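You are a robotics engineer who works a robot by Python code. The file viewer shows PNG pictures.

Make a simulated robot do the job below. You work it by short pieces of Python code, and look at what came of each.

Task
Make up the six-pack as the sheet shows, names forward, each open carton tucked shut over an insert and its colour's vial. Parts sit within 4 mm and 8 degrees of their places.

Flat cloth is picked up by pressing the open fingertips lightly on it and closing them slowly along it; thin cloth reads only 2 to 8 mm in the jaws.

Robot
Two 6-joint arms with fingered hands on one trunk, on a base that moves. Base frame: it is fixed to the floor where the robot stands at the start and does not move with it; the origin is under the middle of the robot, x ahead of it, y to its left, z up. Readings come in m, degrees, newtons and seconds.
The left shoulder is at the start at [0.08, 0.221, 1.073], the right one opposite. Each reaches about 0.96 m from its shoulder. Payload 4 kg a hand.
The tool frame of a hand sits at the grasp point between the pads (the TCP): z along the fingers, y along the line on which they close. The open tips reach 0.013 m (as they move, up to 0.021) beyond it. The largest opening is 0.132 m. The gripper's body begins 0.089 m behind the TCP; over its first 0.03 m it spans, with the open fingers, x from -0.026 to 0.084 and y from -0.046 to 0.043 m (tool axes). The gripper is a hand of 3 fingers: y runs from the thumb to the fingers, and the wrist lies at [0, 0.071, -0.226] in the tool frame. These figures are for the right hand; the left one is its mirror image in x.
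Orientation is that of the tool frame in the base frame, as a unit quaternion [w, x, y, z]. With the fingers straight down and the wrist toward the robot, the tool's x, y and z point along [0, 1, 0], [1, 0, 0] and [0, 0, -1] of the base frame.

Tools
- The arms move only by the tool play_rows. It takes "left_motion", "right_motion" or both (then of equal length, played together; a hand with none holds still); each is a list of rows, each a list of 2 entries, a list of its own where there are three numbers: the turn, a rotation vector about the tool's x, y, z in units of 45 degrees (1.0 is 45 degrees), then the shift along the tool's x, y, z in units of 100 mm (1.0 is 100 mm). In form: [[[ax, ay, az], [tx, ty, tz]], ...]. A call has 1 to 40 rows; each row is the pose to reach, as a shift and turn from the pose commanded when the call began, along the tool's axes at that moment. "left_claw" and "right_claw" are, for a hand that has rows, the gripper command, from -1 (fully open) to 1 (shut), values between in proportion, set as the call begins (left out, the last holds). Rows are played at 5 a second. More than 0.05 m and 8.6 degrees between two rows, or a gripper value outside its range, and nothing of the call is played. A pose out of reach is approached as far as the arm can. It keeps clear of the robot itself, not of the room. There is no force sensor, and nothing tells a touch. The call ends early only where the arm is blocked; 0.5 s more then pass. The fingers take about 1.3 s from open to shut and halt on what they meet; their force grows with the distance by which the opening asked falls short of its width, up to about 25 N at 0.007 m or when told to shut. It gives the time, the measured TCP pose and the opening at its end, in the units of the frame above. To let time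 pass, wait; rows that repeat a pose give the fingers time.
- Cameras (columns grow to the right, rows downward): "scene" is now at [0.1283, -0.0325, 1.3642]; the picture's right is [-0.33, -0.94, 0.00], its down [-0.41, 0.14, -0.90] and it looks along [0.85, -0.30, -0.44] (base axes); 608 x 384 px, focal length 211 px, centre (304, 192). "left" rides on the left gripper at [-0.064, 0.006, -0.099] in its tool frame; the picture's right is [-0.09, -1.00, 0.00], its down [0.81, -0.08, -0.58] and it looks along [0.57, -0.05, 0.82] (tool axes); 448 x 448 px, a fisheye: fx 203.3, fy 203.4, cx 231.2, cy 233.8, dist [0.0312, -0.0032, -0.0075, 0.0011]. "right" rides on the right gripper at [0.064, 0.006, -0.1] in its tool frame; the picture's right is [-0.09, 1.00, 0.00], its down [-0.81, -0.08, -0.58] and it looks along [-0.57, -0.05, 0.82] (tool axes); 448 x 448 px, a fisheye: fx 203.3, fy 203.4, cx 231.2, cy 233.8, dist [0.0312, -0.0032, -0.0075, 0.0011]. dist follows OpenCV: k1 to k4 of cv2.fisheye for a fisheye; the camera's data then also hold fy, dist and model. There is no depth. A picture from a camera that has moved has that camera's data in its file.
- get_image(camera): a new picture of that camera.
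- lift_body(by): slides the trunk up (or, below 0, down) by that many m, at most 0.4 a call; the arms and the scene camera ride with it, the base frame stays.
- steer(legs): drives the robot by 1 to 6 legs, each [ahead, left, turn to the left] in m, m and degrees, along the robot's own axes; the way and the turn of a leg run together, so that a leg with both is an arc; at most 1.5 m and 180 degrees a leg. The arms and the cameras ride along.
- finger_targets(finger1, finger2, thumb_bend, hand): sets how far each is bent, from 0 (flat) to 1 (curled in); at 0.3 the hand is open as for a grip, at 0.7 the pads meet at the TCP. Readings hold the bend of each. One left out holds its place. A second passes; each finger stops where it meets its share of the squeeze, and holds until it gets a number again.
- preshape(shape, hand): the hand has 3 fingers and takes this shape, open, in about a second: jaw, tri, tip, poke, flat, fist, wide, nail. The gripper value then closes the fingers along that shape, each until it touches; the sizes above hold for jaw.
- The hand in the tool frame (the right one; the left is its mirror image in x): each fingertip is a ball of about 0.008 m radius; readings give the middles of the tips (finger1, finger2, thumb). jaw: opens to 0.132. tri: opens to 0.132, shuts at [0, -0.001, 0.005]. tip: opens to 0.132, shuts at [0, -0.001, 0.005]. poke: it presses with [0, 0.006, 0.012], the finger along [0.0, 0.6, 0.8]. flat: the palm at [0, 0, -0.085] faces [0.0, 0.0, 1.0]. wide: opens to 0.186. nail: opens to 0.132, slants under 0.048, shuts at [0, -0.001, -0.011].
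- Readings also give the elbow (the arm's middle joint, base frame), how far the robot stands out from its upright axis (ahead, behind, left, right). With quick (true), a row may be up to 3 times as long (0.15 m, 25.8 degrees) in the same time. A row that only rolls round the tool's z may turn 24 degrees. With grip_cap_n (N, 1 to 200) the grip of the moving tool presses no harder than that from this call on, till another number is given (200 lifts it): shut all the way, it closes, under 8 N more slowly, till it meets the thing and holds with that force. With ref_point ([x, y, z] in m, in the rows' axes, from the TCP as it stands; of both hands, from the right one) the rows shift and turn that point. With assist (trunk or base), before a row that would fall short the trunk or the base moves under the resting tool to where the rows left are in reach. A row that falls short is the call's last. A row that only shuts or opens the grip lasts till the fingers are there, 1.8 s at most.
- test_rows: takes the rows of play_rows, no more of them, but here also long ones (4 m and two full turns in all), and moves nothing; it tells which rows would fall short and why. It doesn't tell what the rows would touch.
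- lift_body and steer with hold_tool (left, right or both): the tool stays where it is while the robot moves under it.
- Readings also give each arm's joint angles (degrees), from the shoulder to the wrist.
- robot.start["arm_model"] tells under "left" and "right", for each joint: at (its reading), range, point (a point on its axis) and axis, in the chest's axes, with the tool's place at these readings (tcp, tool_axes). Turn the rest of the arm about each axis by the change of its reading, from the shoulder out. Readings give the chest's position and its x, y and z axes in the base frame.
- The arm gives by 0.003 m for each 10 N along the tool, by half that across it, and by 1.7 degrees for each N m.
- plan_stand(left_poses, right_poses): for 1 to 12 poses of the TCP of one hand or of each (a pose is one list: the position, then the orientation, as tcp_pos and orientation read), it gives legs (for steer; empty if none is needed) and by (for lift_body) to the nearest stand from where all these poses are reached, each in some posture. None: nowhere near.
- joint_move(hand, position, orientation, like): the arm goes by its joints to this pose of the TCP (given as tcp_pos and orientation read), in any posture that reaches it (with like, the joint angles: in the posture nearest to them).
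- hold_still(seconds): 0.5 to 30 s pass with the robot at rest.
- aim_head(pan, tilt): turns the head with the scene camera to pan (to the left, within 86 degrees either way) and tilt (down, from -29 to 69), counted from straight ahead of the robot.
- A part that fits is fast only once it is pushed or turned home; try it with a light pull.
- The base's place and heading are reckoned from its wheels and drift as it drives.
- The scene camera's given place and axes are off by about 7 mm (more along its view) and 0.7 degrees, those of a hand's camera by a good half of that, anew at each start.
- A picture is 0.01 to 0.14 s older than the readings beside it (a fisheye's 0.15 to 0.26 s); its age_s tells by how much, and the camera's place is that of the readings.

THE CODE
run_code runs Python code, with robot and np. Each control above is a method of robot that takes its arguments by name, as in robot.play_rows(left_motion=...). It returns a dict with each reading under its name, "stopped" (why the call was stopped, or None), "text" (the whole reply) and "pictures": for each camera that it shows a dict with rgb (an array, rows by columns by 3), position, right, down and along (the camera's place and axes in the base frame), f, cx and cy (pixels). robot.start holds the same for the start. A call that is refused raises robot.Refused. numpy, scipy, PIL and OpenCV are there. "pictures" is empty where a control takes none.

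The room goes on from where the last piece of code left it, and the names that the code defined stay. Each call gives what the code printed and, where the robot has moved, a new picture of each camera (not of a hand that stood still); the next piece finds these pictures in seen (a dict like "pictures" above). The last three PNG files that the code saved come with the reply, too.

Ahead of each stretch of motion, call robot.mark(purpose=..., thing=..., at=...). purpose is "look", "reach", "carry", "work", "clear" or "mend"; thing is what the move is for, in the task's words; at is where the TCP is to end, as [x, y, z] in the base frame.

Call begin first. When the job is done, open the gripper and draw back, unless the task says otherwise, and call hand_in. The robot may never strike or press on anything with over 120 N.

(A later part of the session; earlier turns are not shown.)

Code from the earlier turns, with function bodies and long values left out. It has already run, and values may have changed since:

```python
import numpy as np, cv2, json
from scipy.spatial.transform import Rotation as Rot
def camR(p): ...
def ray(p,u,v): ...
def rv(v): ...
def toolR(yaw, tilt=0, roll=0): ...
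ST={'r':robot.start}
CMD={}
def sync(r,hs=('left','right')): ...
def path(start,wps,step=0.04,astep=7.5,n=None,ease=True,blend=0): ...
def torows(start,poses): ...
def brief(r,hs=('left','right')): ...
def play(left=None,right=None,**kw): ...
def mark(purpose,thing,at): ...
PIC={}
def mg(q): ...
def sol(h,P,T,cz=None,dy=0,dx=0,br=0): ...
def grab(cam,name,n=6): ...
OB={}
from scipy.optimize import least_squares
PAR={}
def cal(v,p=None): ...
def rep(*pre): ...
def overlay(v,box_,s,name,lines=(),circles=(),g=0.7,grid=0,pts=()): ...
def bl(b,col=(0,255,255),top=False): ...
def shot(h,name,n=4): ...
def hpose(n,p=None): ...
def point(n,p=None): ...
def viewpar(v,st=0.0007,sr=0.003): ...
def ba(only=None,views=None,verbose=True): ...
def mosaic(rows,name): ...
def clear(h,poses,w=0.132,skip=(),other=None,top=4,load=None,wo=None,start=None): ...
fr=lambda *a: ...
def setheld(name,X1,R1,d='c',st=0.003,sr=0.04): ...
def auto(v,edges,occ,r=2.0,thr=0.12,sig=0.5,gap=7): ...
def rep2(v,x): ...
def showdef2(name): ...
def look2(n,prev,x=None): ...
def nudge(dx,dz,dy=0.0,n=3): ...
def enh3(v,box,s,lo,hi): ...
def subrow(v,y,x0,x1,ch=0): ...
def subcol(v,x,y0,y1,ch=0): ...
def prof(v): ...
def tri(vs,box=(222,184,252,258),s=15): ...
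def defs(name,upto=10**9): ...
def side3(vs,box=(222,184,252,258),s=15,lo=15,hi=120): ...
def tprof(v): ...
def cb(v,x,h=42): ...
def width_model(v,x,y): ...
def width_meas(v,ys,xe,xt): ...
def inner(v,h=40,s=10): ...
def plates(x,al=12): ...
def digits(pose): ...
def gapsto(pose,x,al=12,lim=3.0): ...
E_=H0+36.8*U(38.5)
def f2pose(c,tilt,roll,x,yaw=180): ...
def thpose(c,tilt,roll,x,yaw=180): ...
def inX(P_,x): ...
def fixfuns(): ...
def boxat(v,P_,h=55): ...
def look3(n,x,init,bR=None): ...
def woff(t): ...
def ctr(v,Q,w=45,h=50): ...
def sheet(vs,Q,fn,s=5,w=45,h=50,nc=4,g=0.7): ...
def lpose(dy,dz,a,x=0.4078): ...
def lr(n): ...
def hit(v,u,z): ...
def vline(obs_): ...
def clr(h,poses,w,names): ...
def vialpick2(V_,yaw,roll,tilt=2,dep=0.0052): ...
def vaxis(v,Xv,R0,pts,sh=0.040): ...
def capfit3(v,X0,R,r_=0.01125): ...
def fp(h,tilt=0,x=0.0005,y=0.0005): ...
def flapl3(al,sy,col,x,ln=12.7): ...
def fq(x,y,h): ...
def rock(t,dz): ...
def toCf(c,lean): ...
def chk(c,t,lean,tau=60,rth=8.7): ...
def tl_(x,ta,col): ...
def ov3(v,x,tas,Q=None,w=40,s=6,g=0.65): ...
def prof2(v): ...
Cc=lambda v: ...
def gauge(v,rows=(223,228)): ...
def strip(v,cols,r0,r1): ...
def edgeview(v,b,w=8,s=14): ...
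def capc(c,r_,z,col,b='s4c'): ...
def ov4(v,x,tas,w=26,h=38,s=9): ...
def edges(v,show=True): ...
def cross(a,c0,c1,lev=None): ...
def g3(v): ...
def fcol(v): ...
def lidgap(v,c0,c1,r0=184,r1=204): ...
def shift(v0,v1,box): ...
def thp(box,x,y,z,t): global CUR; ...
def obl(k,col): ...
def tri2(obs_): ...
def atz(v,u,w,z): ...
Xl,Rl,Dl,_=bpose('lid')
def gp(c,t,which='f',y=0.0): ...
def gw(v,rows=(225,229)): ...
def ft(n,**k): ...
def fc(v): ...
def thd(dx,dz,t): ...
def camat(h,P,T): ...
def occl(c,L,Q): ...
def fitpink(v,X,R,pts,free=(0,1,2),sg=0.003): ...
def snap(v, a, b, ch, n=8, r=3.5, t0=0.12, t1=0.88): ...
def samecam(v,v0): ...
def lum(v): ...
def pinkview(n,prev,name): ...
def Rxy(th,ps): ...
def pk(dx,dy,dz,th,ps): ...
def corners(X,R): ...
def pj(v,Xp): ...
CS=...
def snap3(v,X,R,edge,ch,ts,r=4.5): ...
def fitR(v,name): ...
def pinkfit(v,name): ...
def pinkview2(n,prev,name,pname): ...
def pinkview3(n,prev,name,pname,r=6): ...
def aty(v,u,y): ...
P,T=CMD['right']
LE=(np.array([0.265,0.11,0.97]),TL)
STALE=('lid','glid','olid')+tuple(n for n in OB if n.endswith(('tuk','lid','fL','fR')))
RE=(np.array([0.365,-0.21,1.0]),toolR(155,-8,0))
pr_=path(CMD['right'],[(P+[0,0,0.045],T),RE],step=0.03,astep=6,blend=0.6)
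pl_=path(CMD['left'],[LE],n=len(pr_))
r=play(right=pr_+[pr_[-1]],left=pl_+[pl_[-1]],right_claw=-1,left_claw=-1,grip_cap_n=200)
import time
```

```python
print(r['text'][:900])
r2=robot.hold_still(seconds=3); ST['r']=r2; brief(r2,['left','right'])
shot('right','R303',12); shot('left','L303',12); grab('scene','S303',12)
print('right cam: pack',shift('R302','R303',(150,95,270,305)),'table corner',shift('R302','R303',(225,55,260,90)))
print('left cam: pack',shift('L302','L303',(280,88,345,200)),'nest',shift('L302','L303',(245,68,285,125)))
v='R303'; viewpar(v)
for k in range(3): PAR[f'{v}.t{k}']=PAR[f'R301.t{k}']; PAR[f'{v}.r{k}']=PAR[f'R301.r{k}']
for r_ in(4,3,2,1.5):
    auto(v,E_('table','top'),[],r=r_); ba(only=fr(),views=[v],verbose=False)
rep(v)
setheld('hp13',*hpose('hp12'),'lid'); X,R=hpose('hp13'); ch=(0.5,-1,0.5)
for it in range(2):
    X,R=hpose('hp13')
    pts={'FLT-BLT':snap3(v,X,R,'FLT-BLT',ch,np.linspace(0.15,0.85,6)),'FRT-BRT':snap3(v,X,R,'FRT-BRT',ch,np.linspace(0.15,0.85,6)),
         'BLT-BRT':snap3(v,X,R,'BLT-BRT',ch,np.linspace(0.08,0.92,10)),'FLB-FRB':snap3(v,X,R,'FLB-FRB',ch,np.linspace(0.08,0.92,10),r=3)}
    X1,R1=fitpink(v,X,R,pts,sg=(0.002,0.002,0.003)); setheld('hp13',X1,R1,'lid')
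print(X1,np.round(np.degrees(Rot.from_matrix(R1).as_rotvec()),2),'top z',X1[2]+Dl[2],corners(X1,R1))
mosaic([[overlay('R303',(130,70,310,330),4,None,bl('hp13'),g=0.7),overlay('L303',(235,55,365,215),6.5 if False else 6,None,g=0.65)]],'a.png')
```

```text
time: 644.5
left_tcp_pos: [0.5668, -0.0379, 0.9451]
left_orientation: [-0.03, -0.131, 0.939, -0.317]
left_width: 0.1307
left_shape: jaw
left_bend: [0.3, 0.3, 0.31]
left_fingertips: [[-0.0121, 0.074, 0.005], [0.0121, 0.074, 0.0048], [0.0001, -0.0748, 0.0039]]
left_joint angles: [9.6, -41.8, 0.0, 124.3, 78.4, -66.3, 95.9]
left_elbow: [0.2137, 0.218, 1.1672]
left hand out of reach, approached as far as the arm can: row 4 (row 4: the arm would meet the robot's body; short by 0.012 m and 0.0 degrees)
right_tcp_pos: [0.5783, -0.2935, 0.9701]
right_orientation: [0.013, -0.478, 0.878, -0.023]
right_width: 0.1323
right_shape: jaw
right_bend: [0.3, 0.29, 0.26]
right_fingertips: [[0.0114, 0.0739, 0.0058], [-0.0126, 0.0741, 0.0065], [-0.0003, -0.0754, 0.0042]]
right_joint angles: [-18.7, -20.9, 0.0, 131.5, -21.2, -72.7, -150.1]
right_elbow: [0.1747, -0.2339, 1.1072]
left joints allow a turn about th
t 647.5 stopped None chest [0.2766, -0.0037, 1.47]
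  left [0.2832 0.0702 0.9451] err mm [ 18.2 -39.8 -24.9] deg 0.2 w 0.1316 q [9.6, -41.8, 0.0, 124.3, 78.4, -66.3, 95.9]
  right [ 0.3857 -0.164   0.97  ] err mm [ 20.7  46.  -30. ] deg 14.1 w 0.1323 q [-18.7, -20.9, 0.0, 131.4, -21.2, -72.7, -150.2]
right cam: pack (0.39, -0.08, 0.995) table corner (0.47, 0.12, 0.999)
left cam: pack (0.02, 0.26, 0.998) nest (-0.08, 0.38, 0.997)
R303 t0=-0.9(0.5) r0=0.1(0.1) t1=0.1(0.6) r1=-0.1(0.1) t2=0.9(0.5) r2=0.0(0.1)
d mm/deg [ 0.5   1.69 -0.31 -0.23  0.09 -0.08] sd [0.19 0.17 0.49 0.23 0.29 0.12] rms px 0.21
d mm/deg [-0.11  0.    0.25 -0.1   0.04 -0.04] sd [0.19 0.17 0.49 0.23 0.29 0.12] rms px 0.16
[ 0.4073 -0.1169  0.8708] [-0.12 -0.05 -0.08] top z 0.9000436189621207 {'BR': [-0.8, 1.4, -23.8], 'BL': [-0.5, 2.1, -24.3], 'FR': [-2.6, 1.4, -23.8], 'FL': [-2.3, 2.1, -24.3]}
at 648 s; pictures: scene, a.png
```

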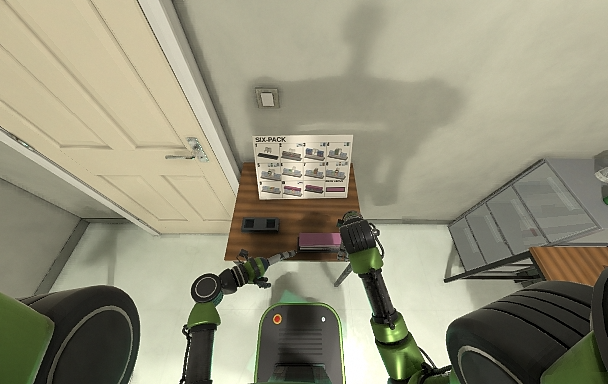

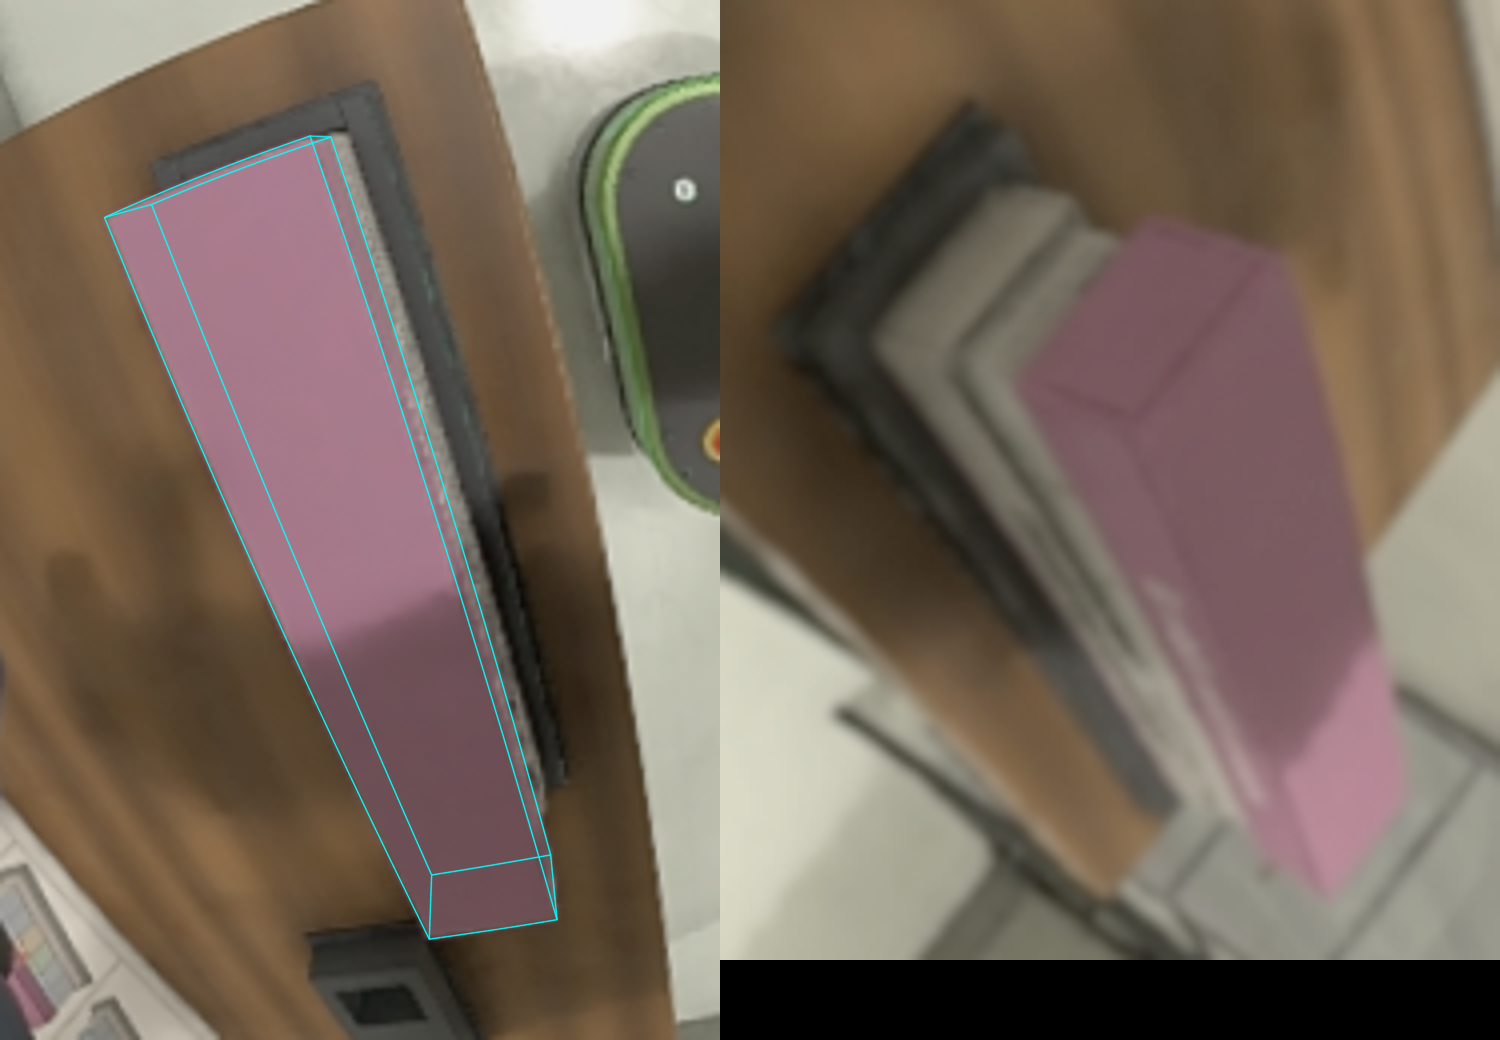

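```python
sync(r2,['left','right'])
clear('right',[CMD['right']],w=0.132,skip=STALE,other=[CMD['left']],wo=0.132,top=4)
clear('left',[CMD['left']],w=0.132,skip=STALE,other=[CMD['right']],wo=0.132,top=4)
showdef2('E_'); showdef2('auto'); showdef2('reg')
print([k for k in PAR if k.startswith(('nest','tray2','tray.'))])
```

```text
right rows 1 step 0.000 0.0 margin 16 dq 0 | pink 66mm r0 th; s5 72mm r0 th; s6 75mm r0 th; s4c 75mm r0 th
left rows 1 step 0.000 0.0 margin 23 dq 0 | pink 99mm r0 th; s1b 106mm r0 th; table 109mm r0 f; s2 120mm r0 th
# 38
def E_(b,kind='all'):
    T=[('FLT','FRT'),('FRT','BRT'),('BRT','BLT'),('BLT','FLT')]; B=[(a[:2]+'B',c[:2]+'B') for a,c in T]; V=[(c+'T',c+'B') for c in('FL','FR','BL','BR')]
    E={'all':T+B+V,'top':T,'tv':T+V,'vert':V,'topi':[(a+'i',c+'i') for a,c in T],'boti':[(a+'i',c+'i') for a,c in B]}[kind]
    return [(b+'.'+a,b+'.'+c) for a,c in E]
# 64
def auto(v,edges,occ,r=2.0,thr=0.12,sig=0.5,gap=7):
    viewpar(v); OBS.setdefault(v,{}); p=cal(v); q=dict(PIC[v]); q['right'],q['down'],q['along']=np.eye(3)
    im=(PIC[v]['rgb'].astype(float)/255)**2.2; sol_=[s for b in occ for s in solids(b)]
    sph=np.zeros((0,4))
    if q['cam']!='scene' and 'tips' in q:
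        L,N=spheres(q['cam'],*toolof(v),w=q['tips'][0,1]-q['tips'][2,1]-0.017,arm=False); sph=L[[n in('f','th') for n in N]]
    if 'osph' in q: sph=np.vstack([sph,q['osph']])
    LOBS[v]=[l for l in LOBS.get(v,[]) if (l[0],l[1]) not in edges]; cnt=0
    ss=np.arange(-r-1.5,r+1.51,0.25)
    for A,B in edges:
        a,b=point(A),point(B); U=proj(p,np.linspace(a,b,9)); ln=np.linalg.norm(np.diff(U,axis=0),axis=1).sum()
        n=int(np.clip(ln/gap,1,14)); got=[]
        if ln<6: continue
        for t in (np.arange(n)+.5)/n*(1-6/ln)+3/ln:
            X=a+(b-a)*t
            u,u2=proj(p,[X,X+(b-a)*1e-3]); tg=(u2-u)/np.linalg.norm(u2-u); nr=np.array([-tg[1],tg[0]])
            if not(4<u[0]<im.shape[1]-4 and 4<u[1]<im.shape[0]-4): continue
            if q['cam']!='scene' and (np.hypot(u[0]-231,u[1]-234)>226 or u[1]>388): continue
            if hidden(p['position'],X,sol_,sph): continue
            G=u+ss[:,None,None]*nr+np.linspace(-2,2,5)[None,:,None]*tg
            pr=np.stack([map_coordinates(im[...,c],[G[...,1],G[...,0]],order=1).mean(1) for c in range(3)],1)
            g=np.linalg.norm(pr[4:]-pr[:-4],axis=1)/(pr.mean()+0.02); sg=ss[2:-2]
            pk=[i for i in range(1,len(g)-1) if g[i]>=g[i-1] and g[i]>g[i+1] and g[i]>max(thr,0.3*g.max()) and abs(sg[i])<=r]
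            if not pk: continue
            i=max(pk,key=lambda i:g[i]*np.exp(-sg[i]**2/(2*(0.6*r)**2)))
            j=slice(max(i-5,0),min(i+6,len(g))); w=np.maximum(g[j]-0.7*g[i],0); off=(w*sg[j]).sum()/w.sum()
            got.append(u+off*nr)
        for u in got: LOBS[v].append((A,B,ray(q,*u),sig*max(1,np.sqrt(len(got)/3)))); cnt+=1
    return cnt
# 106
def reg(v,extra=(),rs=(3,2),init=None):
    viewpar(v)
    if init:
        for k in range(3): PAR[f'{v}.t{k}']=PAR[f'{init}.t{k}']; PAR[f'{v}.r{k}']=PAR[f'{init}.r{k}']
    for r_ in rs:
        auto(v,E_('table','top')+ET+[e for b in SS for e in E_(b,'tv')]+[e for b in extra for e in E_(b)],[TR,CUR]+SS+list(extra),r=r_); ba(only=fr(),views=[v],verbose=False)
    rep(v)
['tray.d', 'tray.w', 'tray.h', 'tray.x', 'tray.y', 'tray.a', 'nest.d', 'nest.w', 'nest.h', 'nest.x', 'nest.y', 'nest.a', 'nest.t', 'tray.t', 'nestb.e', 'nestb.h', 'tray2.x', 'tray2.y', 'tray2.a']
at 648 s; pictures: none, as the robot has not moved
```

```python
for v,ini in(('R303',None),('L303','L290')):
    viewpar(v)
    if ini:
        for k in range(3): PAR[f'{v}.t{k}']=PAR[f'{ini}.t{k}']; PAR[f'{v}.r{k}']=PAR[f'{ini}.r{k}']
    for r_ in(3,2,1.5):
        try:
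            n=auto(v,E_('table','top')+E_('nest','top')+E_('tray2','tv'),['hp13','tray2','nest'],r=r_); ba(only=fr(),views=[v],verbose=False)
        except Exception as e: print('ERR',e); break
    rep(v)
def fitpink2(X,R,ptsv,sg=0.003):
    items=[]
    for v,pts in ptsv.items():
        p=cal(v); q=dict(PIC[v]); q['right'],q['down'],q['along']=np.eye(3)
        for k,U_ in pts.items(): items.append((p,k,np.array([ray(q,*u) for u in U_])))
    def res(z):
        X_=X+z[:3]/1000; R_=rv(np.radians(z[3:6]))@R; sc=1+z[6:9]/1000/np.array(Dl); o=[]
        for p,k,r_ in items:
            a,b=[X_+R_@(CS[n]*sc) for n in k.split('-')]; N=np.cross(a-p['position'],b-p['position']); N/=np.linalg.norm(N); o.append(r_@(N@camR(p))*p['f']/0.5)
        return np.r_[np.concatenate(o),z[:3]/(sg*1000),z[3:6]/0.7,z[6:9]/0.6]
    s=least_squares(res,np.zeros(9)); sd=np.sqrt(np.diag(np.linalg.inv(s.jac.T@s.jac))); print('d',np.round(s.x,2),'sd',np.round(sd,2),'rms px %.2f'%(np.sqrt(np.mean(s.fun[:-9]**2))*0.5))
    return X+s.x[:3]/1000,rv(np.radians(s.x[3:6]))@R,np.array(Dl)+s.x[6:9]/1000
X,R=hpose('hp13'); ch=(0.5,-1,0.5); ls=np.linspace
pv={'R303':{'FLT-BLT':snap3('R303',X,R,'FLT-BLT',ch,ls(.15,.85,6)),'FRT-BRT':snap3('R303',X,R,'FRT-BRT',ch,ls(.15,.85,6)),'BLT-BRT':snap3('R303',X,R,'BLT-BRT',ch,ls(.08,.92,10)),'FLB-FRB':snap3('R303',X,R,'FLB-FRB',ch,ls(.08,.92,10),r=3)},
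    'L303':{'FLB-BLB':snap3('L303',X,R,'FLB-BLB',ch,ls(.15,.85,6)),'BLB-BLT':snap3('L303',X,R,'BLB-BLT',ch,ls(.2,.8,5)),'BLT-BRT':snap3('L303',X,R,'BLT-BRT',ch,ls(.05,.92,10)),'FLB-FRB':snap3('L303',X,R,'FLB-FRB',ch,ls(.05,.92,10)),'FRT-BRT':snap3('L303',X,R,'FRT-BRT',ch,ls(.25,.75,3))}}
X2,R2,D2=fitpink2(X,R,pv); print('centre',X2,'size',D2,'top z',X2[2]+D2[2],'turn',np.round(np.degrees(Rot.from_matrix(R2).as_rotvec()),2),'tray',PAR['tray2.x'],PAR['tray2.y'],'nest',PAR['nest.x'],PAR['nest.y'])
setheld('hp14',X2,R2,'lid')
LL=bl('hp14')+bl('nest',(255,255,0),top=True)+bl('tray2',(0,255,0),top=True)
mosaic([[overlay('R303',(130,70,310,330),4,None,LL,g=0.7),overlay('L303',(235,55,365,225),6,None,LL,g=0.65)]],'a.png')
```

```text
R303 t0=-1.2(0.4) r0=0.0(0.1) t1=0.7(0.6) r1=-0.2(0.1) t2=1.5(0.4) r2=0.1(0.1)
L303 t0=0.1(0.5) r0=0.2(0.1) t1=-0.5(0.6) r1=0.1(0.1) t2=-0.8(0.6) r2=0.2(0.1)
d [ 0.88  0.77  0.2   0.17 -0.03 -0.13  0.21 -0.16 -0.32] sd [0.17 0.17 0.39 0.15 0.53 0.1  0.24 0.31 0.39] rms px 0.24
centre [ 0.4082 -0.1161  0.871 ] size [0.0453 0.2388 0.029 ] top z 0.8999242243917864 turn [ 0.05 -0.08 -0.21] tray 0.4082271422129785 -0.11878352212047343 nest 0.408352213191352 -0.1188581376097131
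at 648 s; pictures: a.png
```

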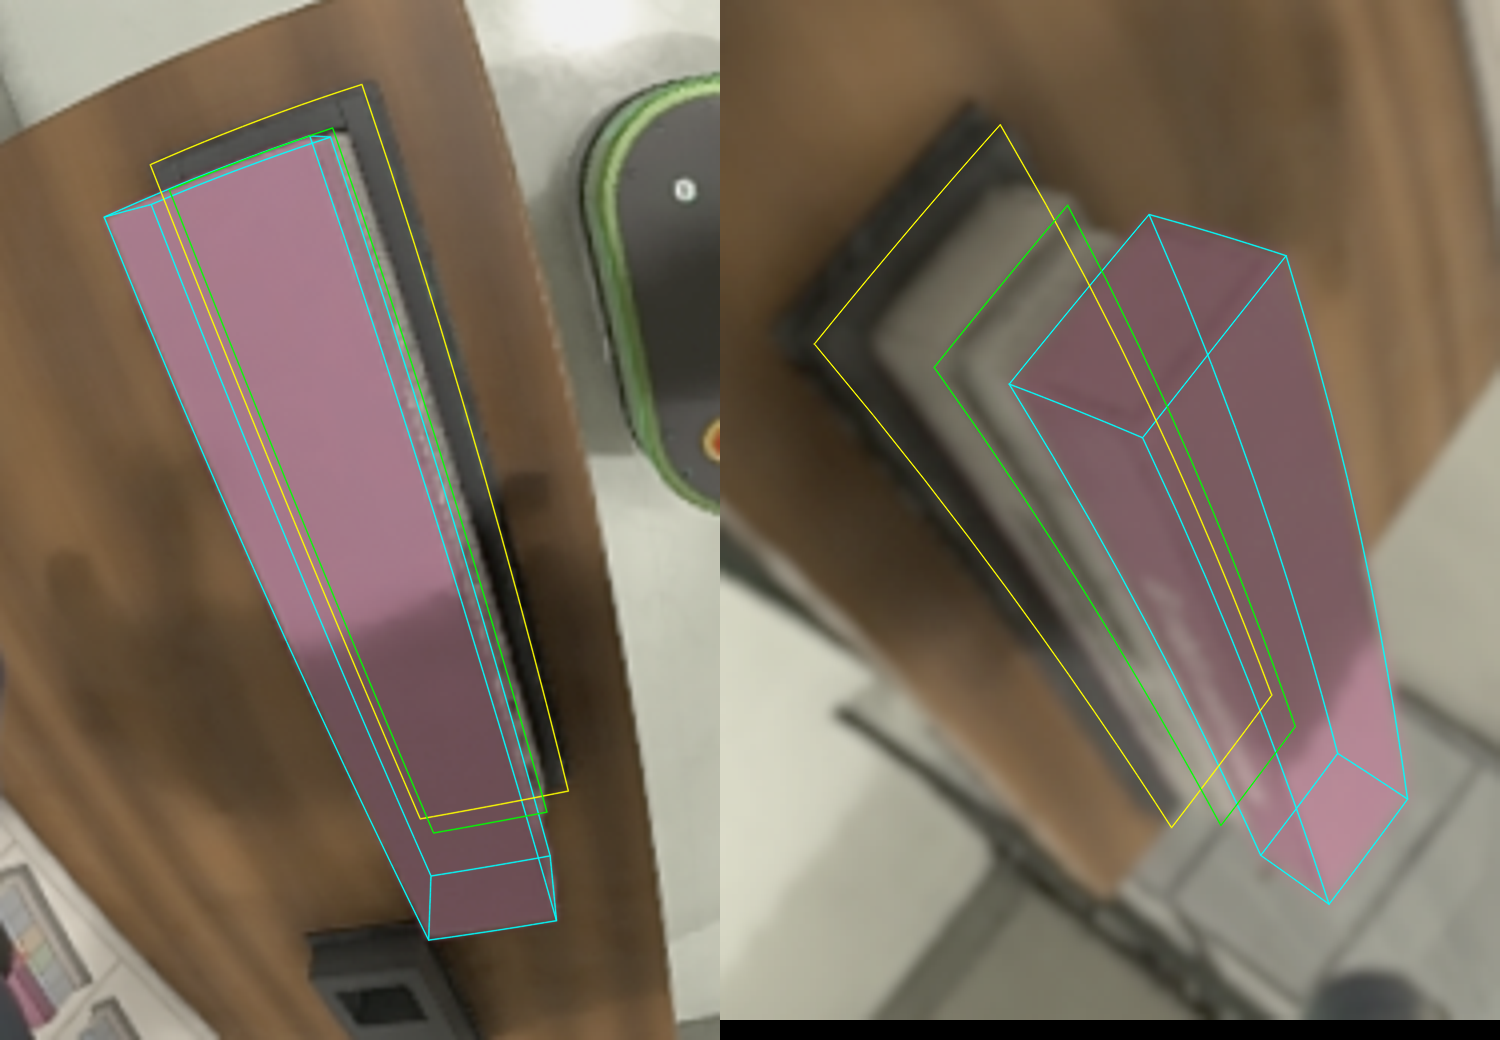

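```python
print({k:round(PAR[k],4) for k in PAR if k.startswith(('nest','tray2','tray.'))}); print([k for k in PAR if k.startswith(('s1b','s6','s2.'))]); 
for b in ('s1b','s2','s3c','s4c','s5','s6'):
    try: print(b,np.round(point(b+'.FLT'),4),np.round(point(b+'.BRT'),4))
    except Exception as e: print(b,e)
print(cal('R303')['position'],cal('L303')['position'])
shot('right','R304',30)
for k in('position','right','down','along'): pass
viewpar('R304')
for k in range(3): PAR[f'R304.t{k}']=PAR[f'R303.t{k}']; PAR[f'R304.r{k}']=PAR[f'R303.r{k}']
mosaic([[overlay('R304',(150,85,235,135),16,None,g=0.6,grid=10)],[overlay('R304',(150,85,235,135),16,None,LL,g=0.6,grid=10)]],'a.png')
```

```text
{'tray.d': np.float64(0.0448), 'tray.w': np.float64(0.2394), 'tray.h': np.float64(0.0263), 'tray.x': np.float64(0.3989), 'tray.y': np.float64(0.1533), 'tray.a': np.float64(0.0234), 'nest.d': np.float64(0.0624), 'nest.w': np.float64(0.2596), 'nest.h': np.float64(0.0131), 'nest.x': np.float64(0.4084), 'nest.y': np.float64(-0.1189), 'nest.a': np.float64(0.0032), 'nest.t': np.float64(0.0087), 'tray.t': np.float64(0.0027), 'nestb.e': np.float64(0.0023), 'nestb.h': np.float64(0.0084), 'tray2.x': np.float64(0.4082), 'tray2.y': np.float64(-0.1188), 'tray2.a': np.float64(0.0049)}
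['s2.x', 's2.y', 's2.a', 's1b.x', 's1b.y', 's1b.a', 's6.x', 's6.y', 's6.a']
s1b [ 0.389  -0.0023  0.8948] [ 0.4268 -0.0404  0.8948]
s2 [ 0.3892 -0.0404  0.8948] [ 0.4273 -0.0782  0.8948]
s3c [ 0.3898 -0.0789  0.8948] [ 0.4278 -0.1169  0.8948]
s4c [ 0.3902 -0.1184  0.8948] [ 0.4281 -0.1564  0.8948]
s5 [ 0.3899 -0.1601  0.8948] [ 0.4279 -0.1981  0.8948]
s6 [ 0.3898 -0.1969  0.8948] [ 0.4274 -0.2352  0.8948]
[ 0.3604 -0.2253  1.0654] [0.3072 0.1594 1.0133]
at 648 s; pictures: a.png
```

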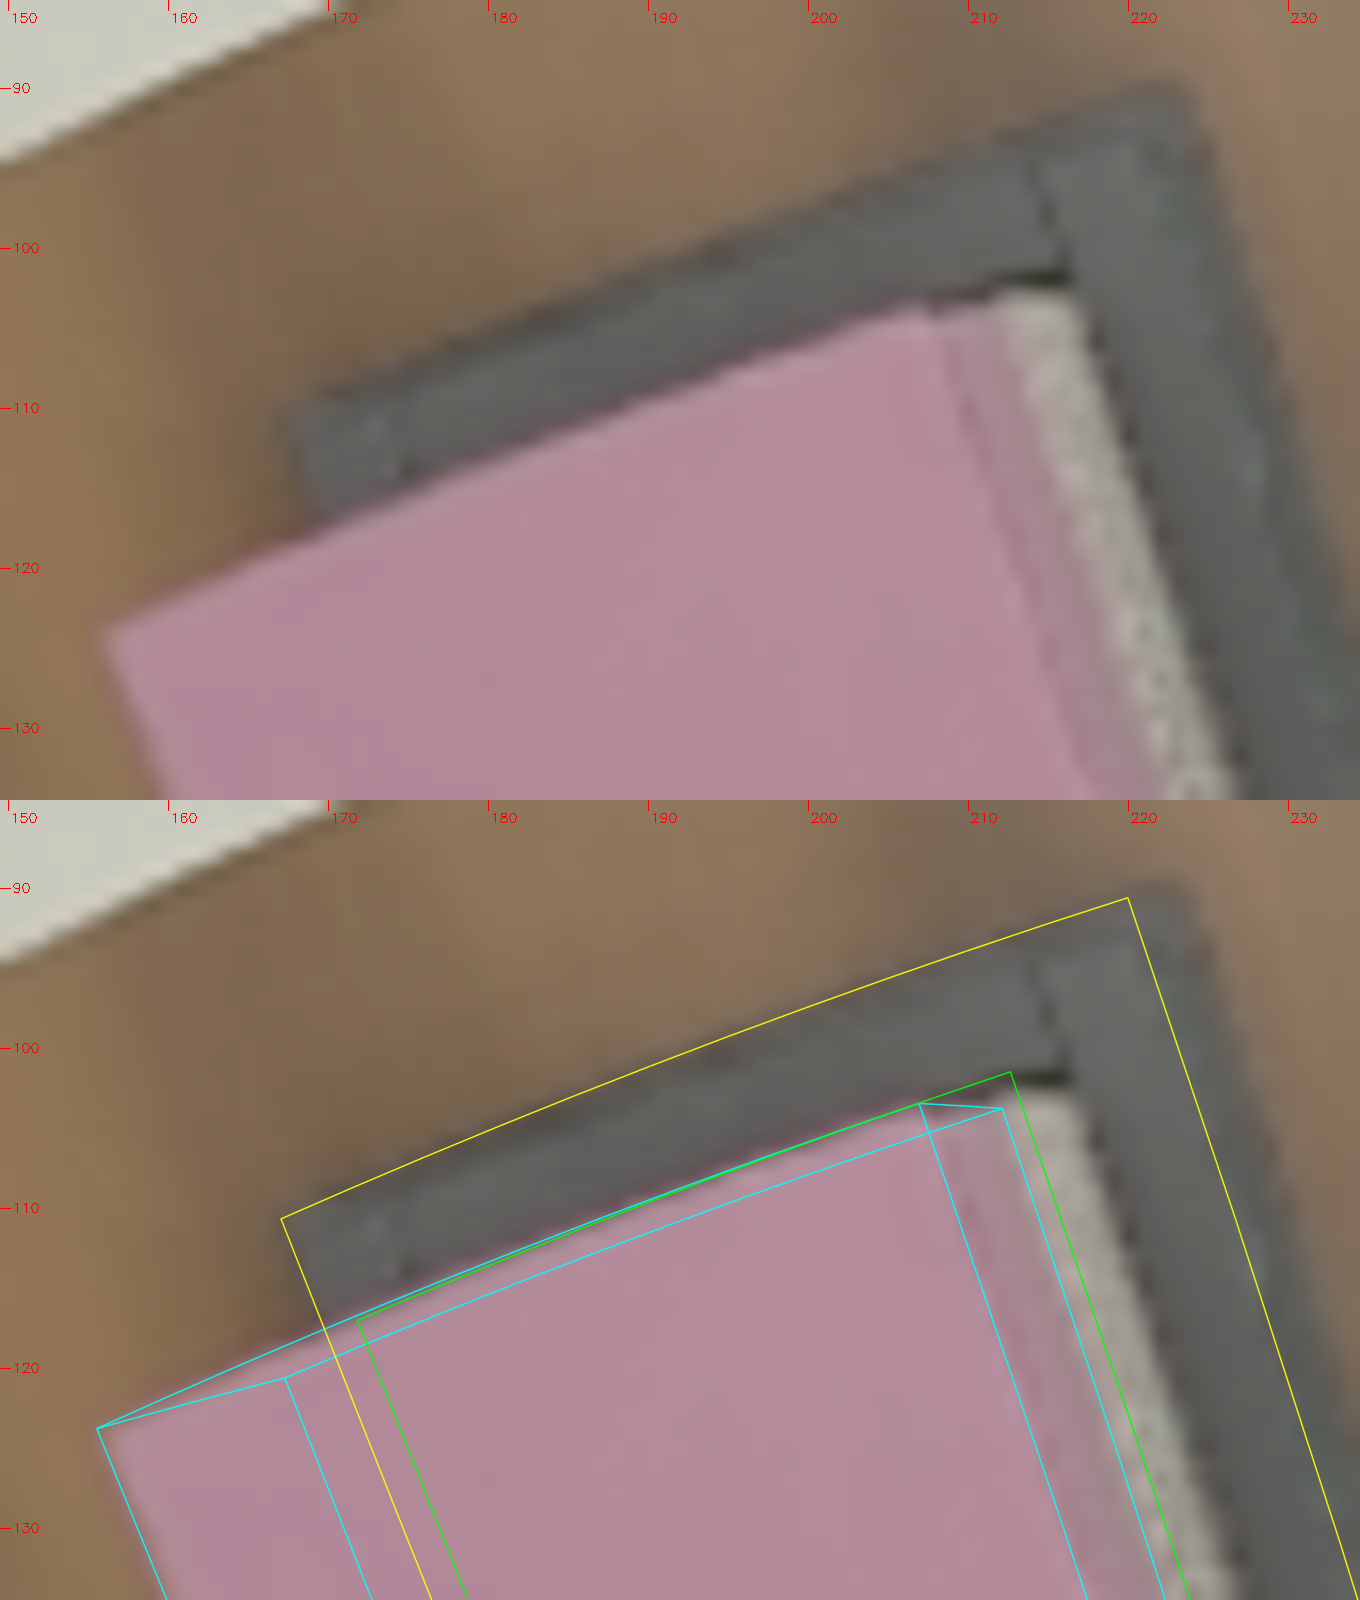

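```python
OB['pink']=(X2+[0,0,D2[2]/2],np.eye(3),D2/2)
RE=(np.array([0.375,-0.215,1.025]),toolR(155,-3,0)); LE=(np.array([0.305,0.125,0.975]),CMD['left'][1])
pr_=path(CMD['right'],[RE],step=0.025,astep=6); pl_=path(CMD['left'],[LE],n=len(pr_))
clear('right',pr_,w=0.132,skip=STALE,other=pl_,wo=0.132,top=4); clear('left',pl_,w=0.132,skip=STALE,other=pr_,wo=0.132,top=5)
clear('right',pr_[-1:],w=0.132,skip=STALE,other=pl_[-1:],wo=0.132,top=2,start=pr_[-2]); clear('left',pl_[-1:],w=0.132,skip=STALE,other=pr_[-1:],wo=0.132,top=3,start=pl_[-2])
t=robot.test_rows(left_motion=torows(CMD['left'],pl_),right_motion=torows(CMD['right'],pr_)); print(t['text'][:700])
```

```text
right rows 5 step 0.019 3.3 margin 7 dq 3 | pink 73mm r0 th; s5 79mm r0 th; s6 80mm r0 th; s4c 85mm r0 th
left rows 5 step 0.017 0.0 margin 20 dq 6 | pink 102mm r0 th; table 109mm r0 f; s1b 110mm r0 th; s2 125mm r0 th; tray2 145mm r0 th
right rows 1 step 0.008 1.3 margin 7 dq 0 | pink 117mm r0 th; s6 122mm r0 th
left rows 1 step 0.007 0.0 margin 20 dq 0 | table 118mm r0 f; pink 134mm r0 th; s1b 142mm r0 th
left hand would fall short: row 1, 2, 3, 4, 5 (row 1: the arm would meet the robot's body; short by 0.01 m and 0.0 degrees; the last pose is in reach with the trunk moved by -0.6 m; with assist the robot looks for a place from which the rows are in reach)
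left fingertips at the last pose, as now bent (base frame): [[0.597, 0.061, 0.926], [0.574, 0.056, 0.93], [0.626, -0.055, 1.016]]
right fingertips at the last pose, as now bent (base frame): [[0.492, -0.291, 1.014], [0.509, -0.274, 1.013], [0.604, -0.39, 1.023]]
at 648 s; pictures: scene
```

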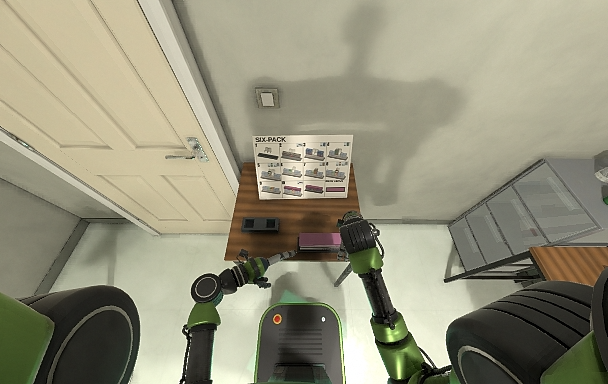

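```python
t=robot.test_rows(right_motion=torows(CMD['right'],pr_)); print(t['text'][:400])
if 'fall short' not in t['text'] or 'no row' in t['text'].lower():
    mark('clear','pink lid',RE[0])
    r=play(right=pr_+[pr_[-1]]); print([l for l in r['text'].split('\n') if 'reach' in l or 'block' in l])
    shot('right','R305',12); shot('left','L305',12); grab('scene','S305',12)
    print('left cam: pack',shift('L303','L305',(280,88,345,200)),'nest',shift('L303','L305',(245,68,285,125)))
    mosaic([[overlay('R305',(60,60,320,380),3,None,g=0.7),overlay('L305',(200,40,420,360),3,None,g=0.7)]],'a.png')
    mosaic([[overlay('S305',(215,125,385,275),8,None,g=0.75)]],'b.png')
```

```text
every row is in reach
right fingertips at the last pose, as now bent (base frame): [[0.492, -0.291, 1.014], [0.509, -0.274, 1.013], [0.604, -0.39, 1.023]]
t 649.2 stopped None chest [0.2767, -0.0037, 1.47]
  right [ 0.3769 -0.2144  1.0217] err mm [ 1.9  0.6 -3.3] deg 0.5 w 0.1323 q [-10.9, -19.9, 0.0, 140.0, -23.3, -83.2, -149.1]
[]
left cam: pack (0.51, 0.95, 0.94) nest (-0.08, 0.06, 0.998)
at 649 s; pictures: scene, right, a.png, b.png
```

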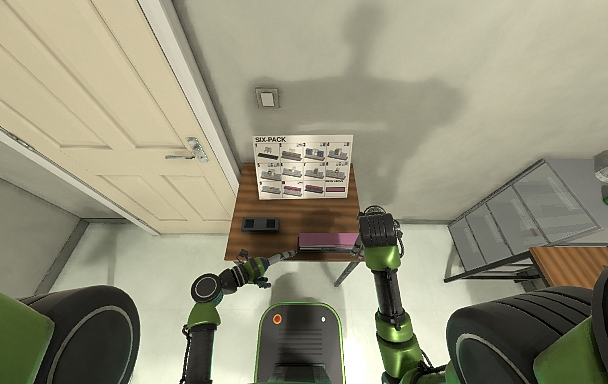

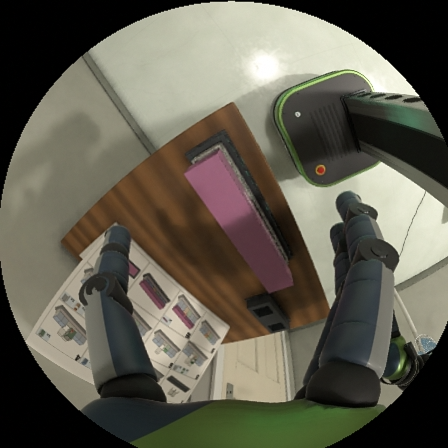

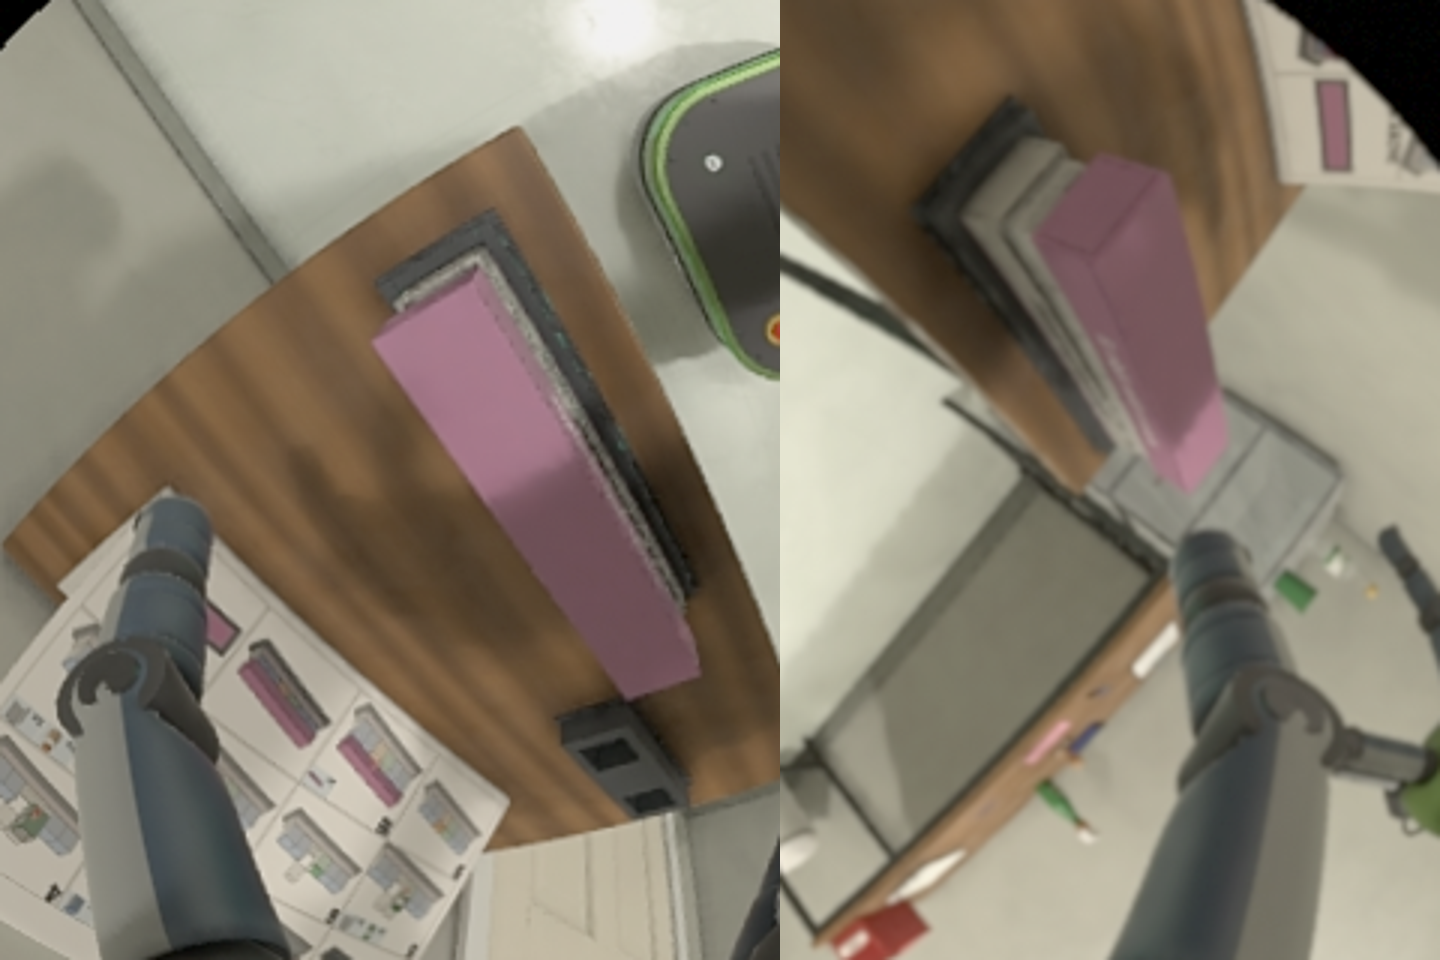

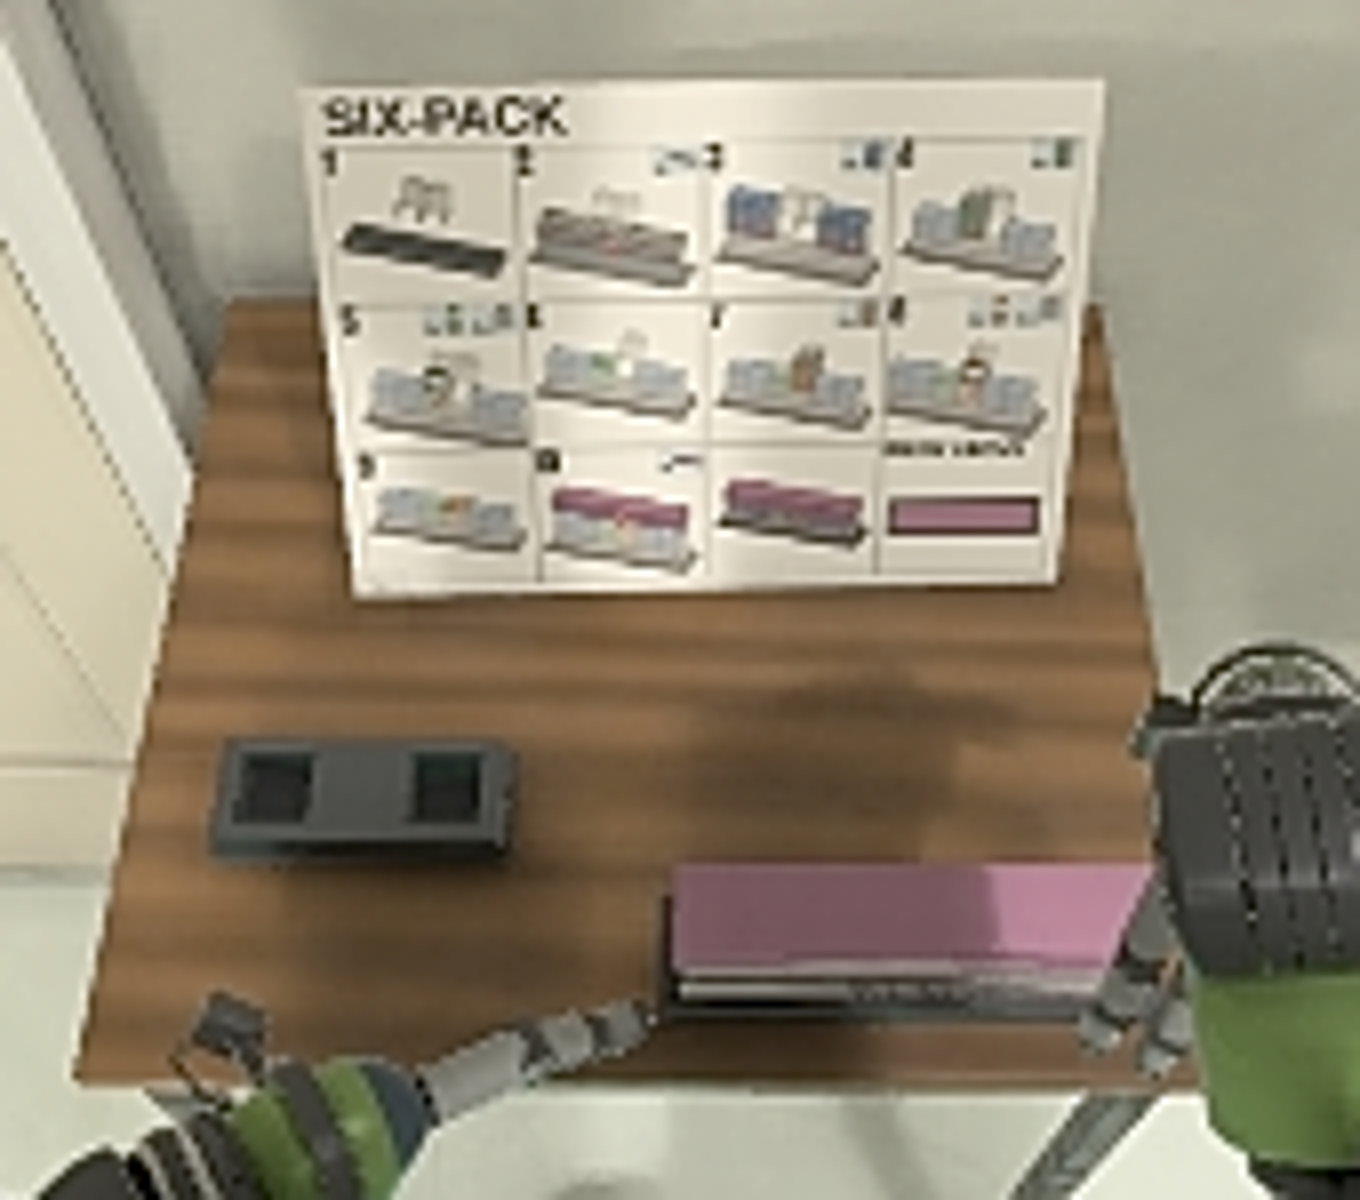

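```python
print('lid left end',shift('L303','L305',(280,86,335,135)),'nest',shift('L303','L305',(245,68,285,125)))
X,R=hpose('hp14'); ch=(0.5,-1,0.5)
for e,ts in(('FLB-BLB',ls(.15,.85,6)),('BLT-BRT',ls(.05,.5,6)),('FLB-FRB',ls(.05,.9,8))):
    samecam('L305','L303'); a=np.array(snap3('L303',X,R,e,ch,ts)); b=np.array(snap3('L305',X,R,e,ch,ts)); print(e,np.round((b-a).mean(0),2))
```

```text
lid left end (-0.06, 0.05, 0.944) nest (-0.08, 0.06, 0.998)
FLB-BLB [-0.  0.]
BLT-BRT [-0.16  0.04]
FLB-FRB [-0.01  0.  ]
at 649 s; pictures: none, as the robot has not moved
```

Request:
hand_in()

```text
Handed in.
```

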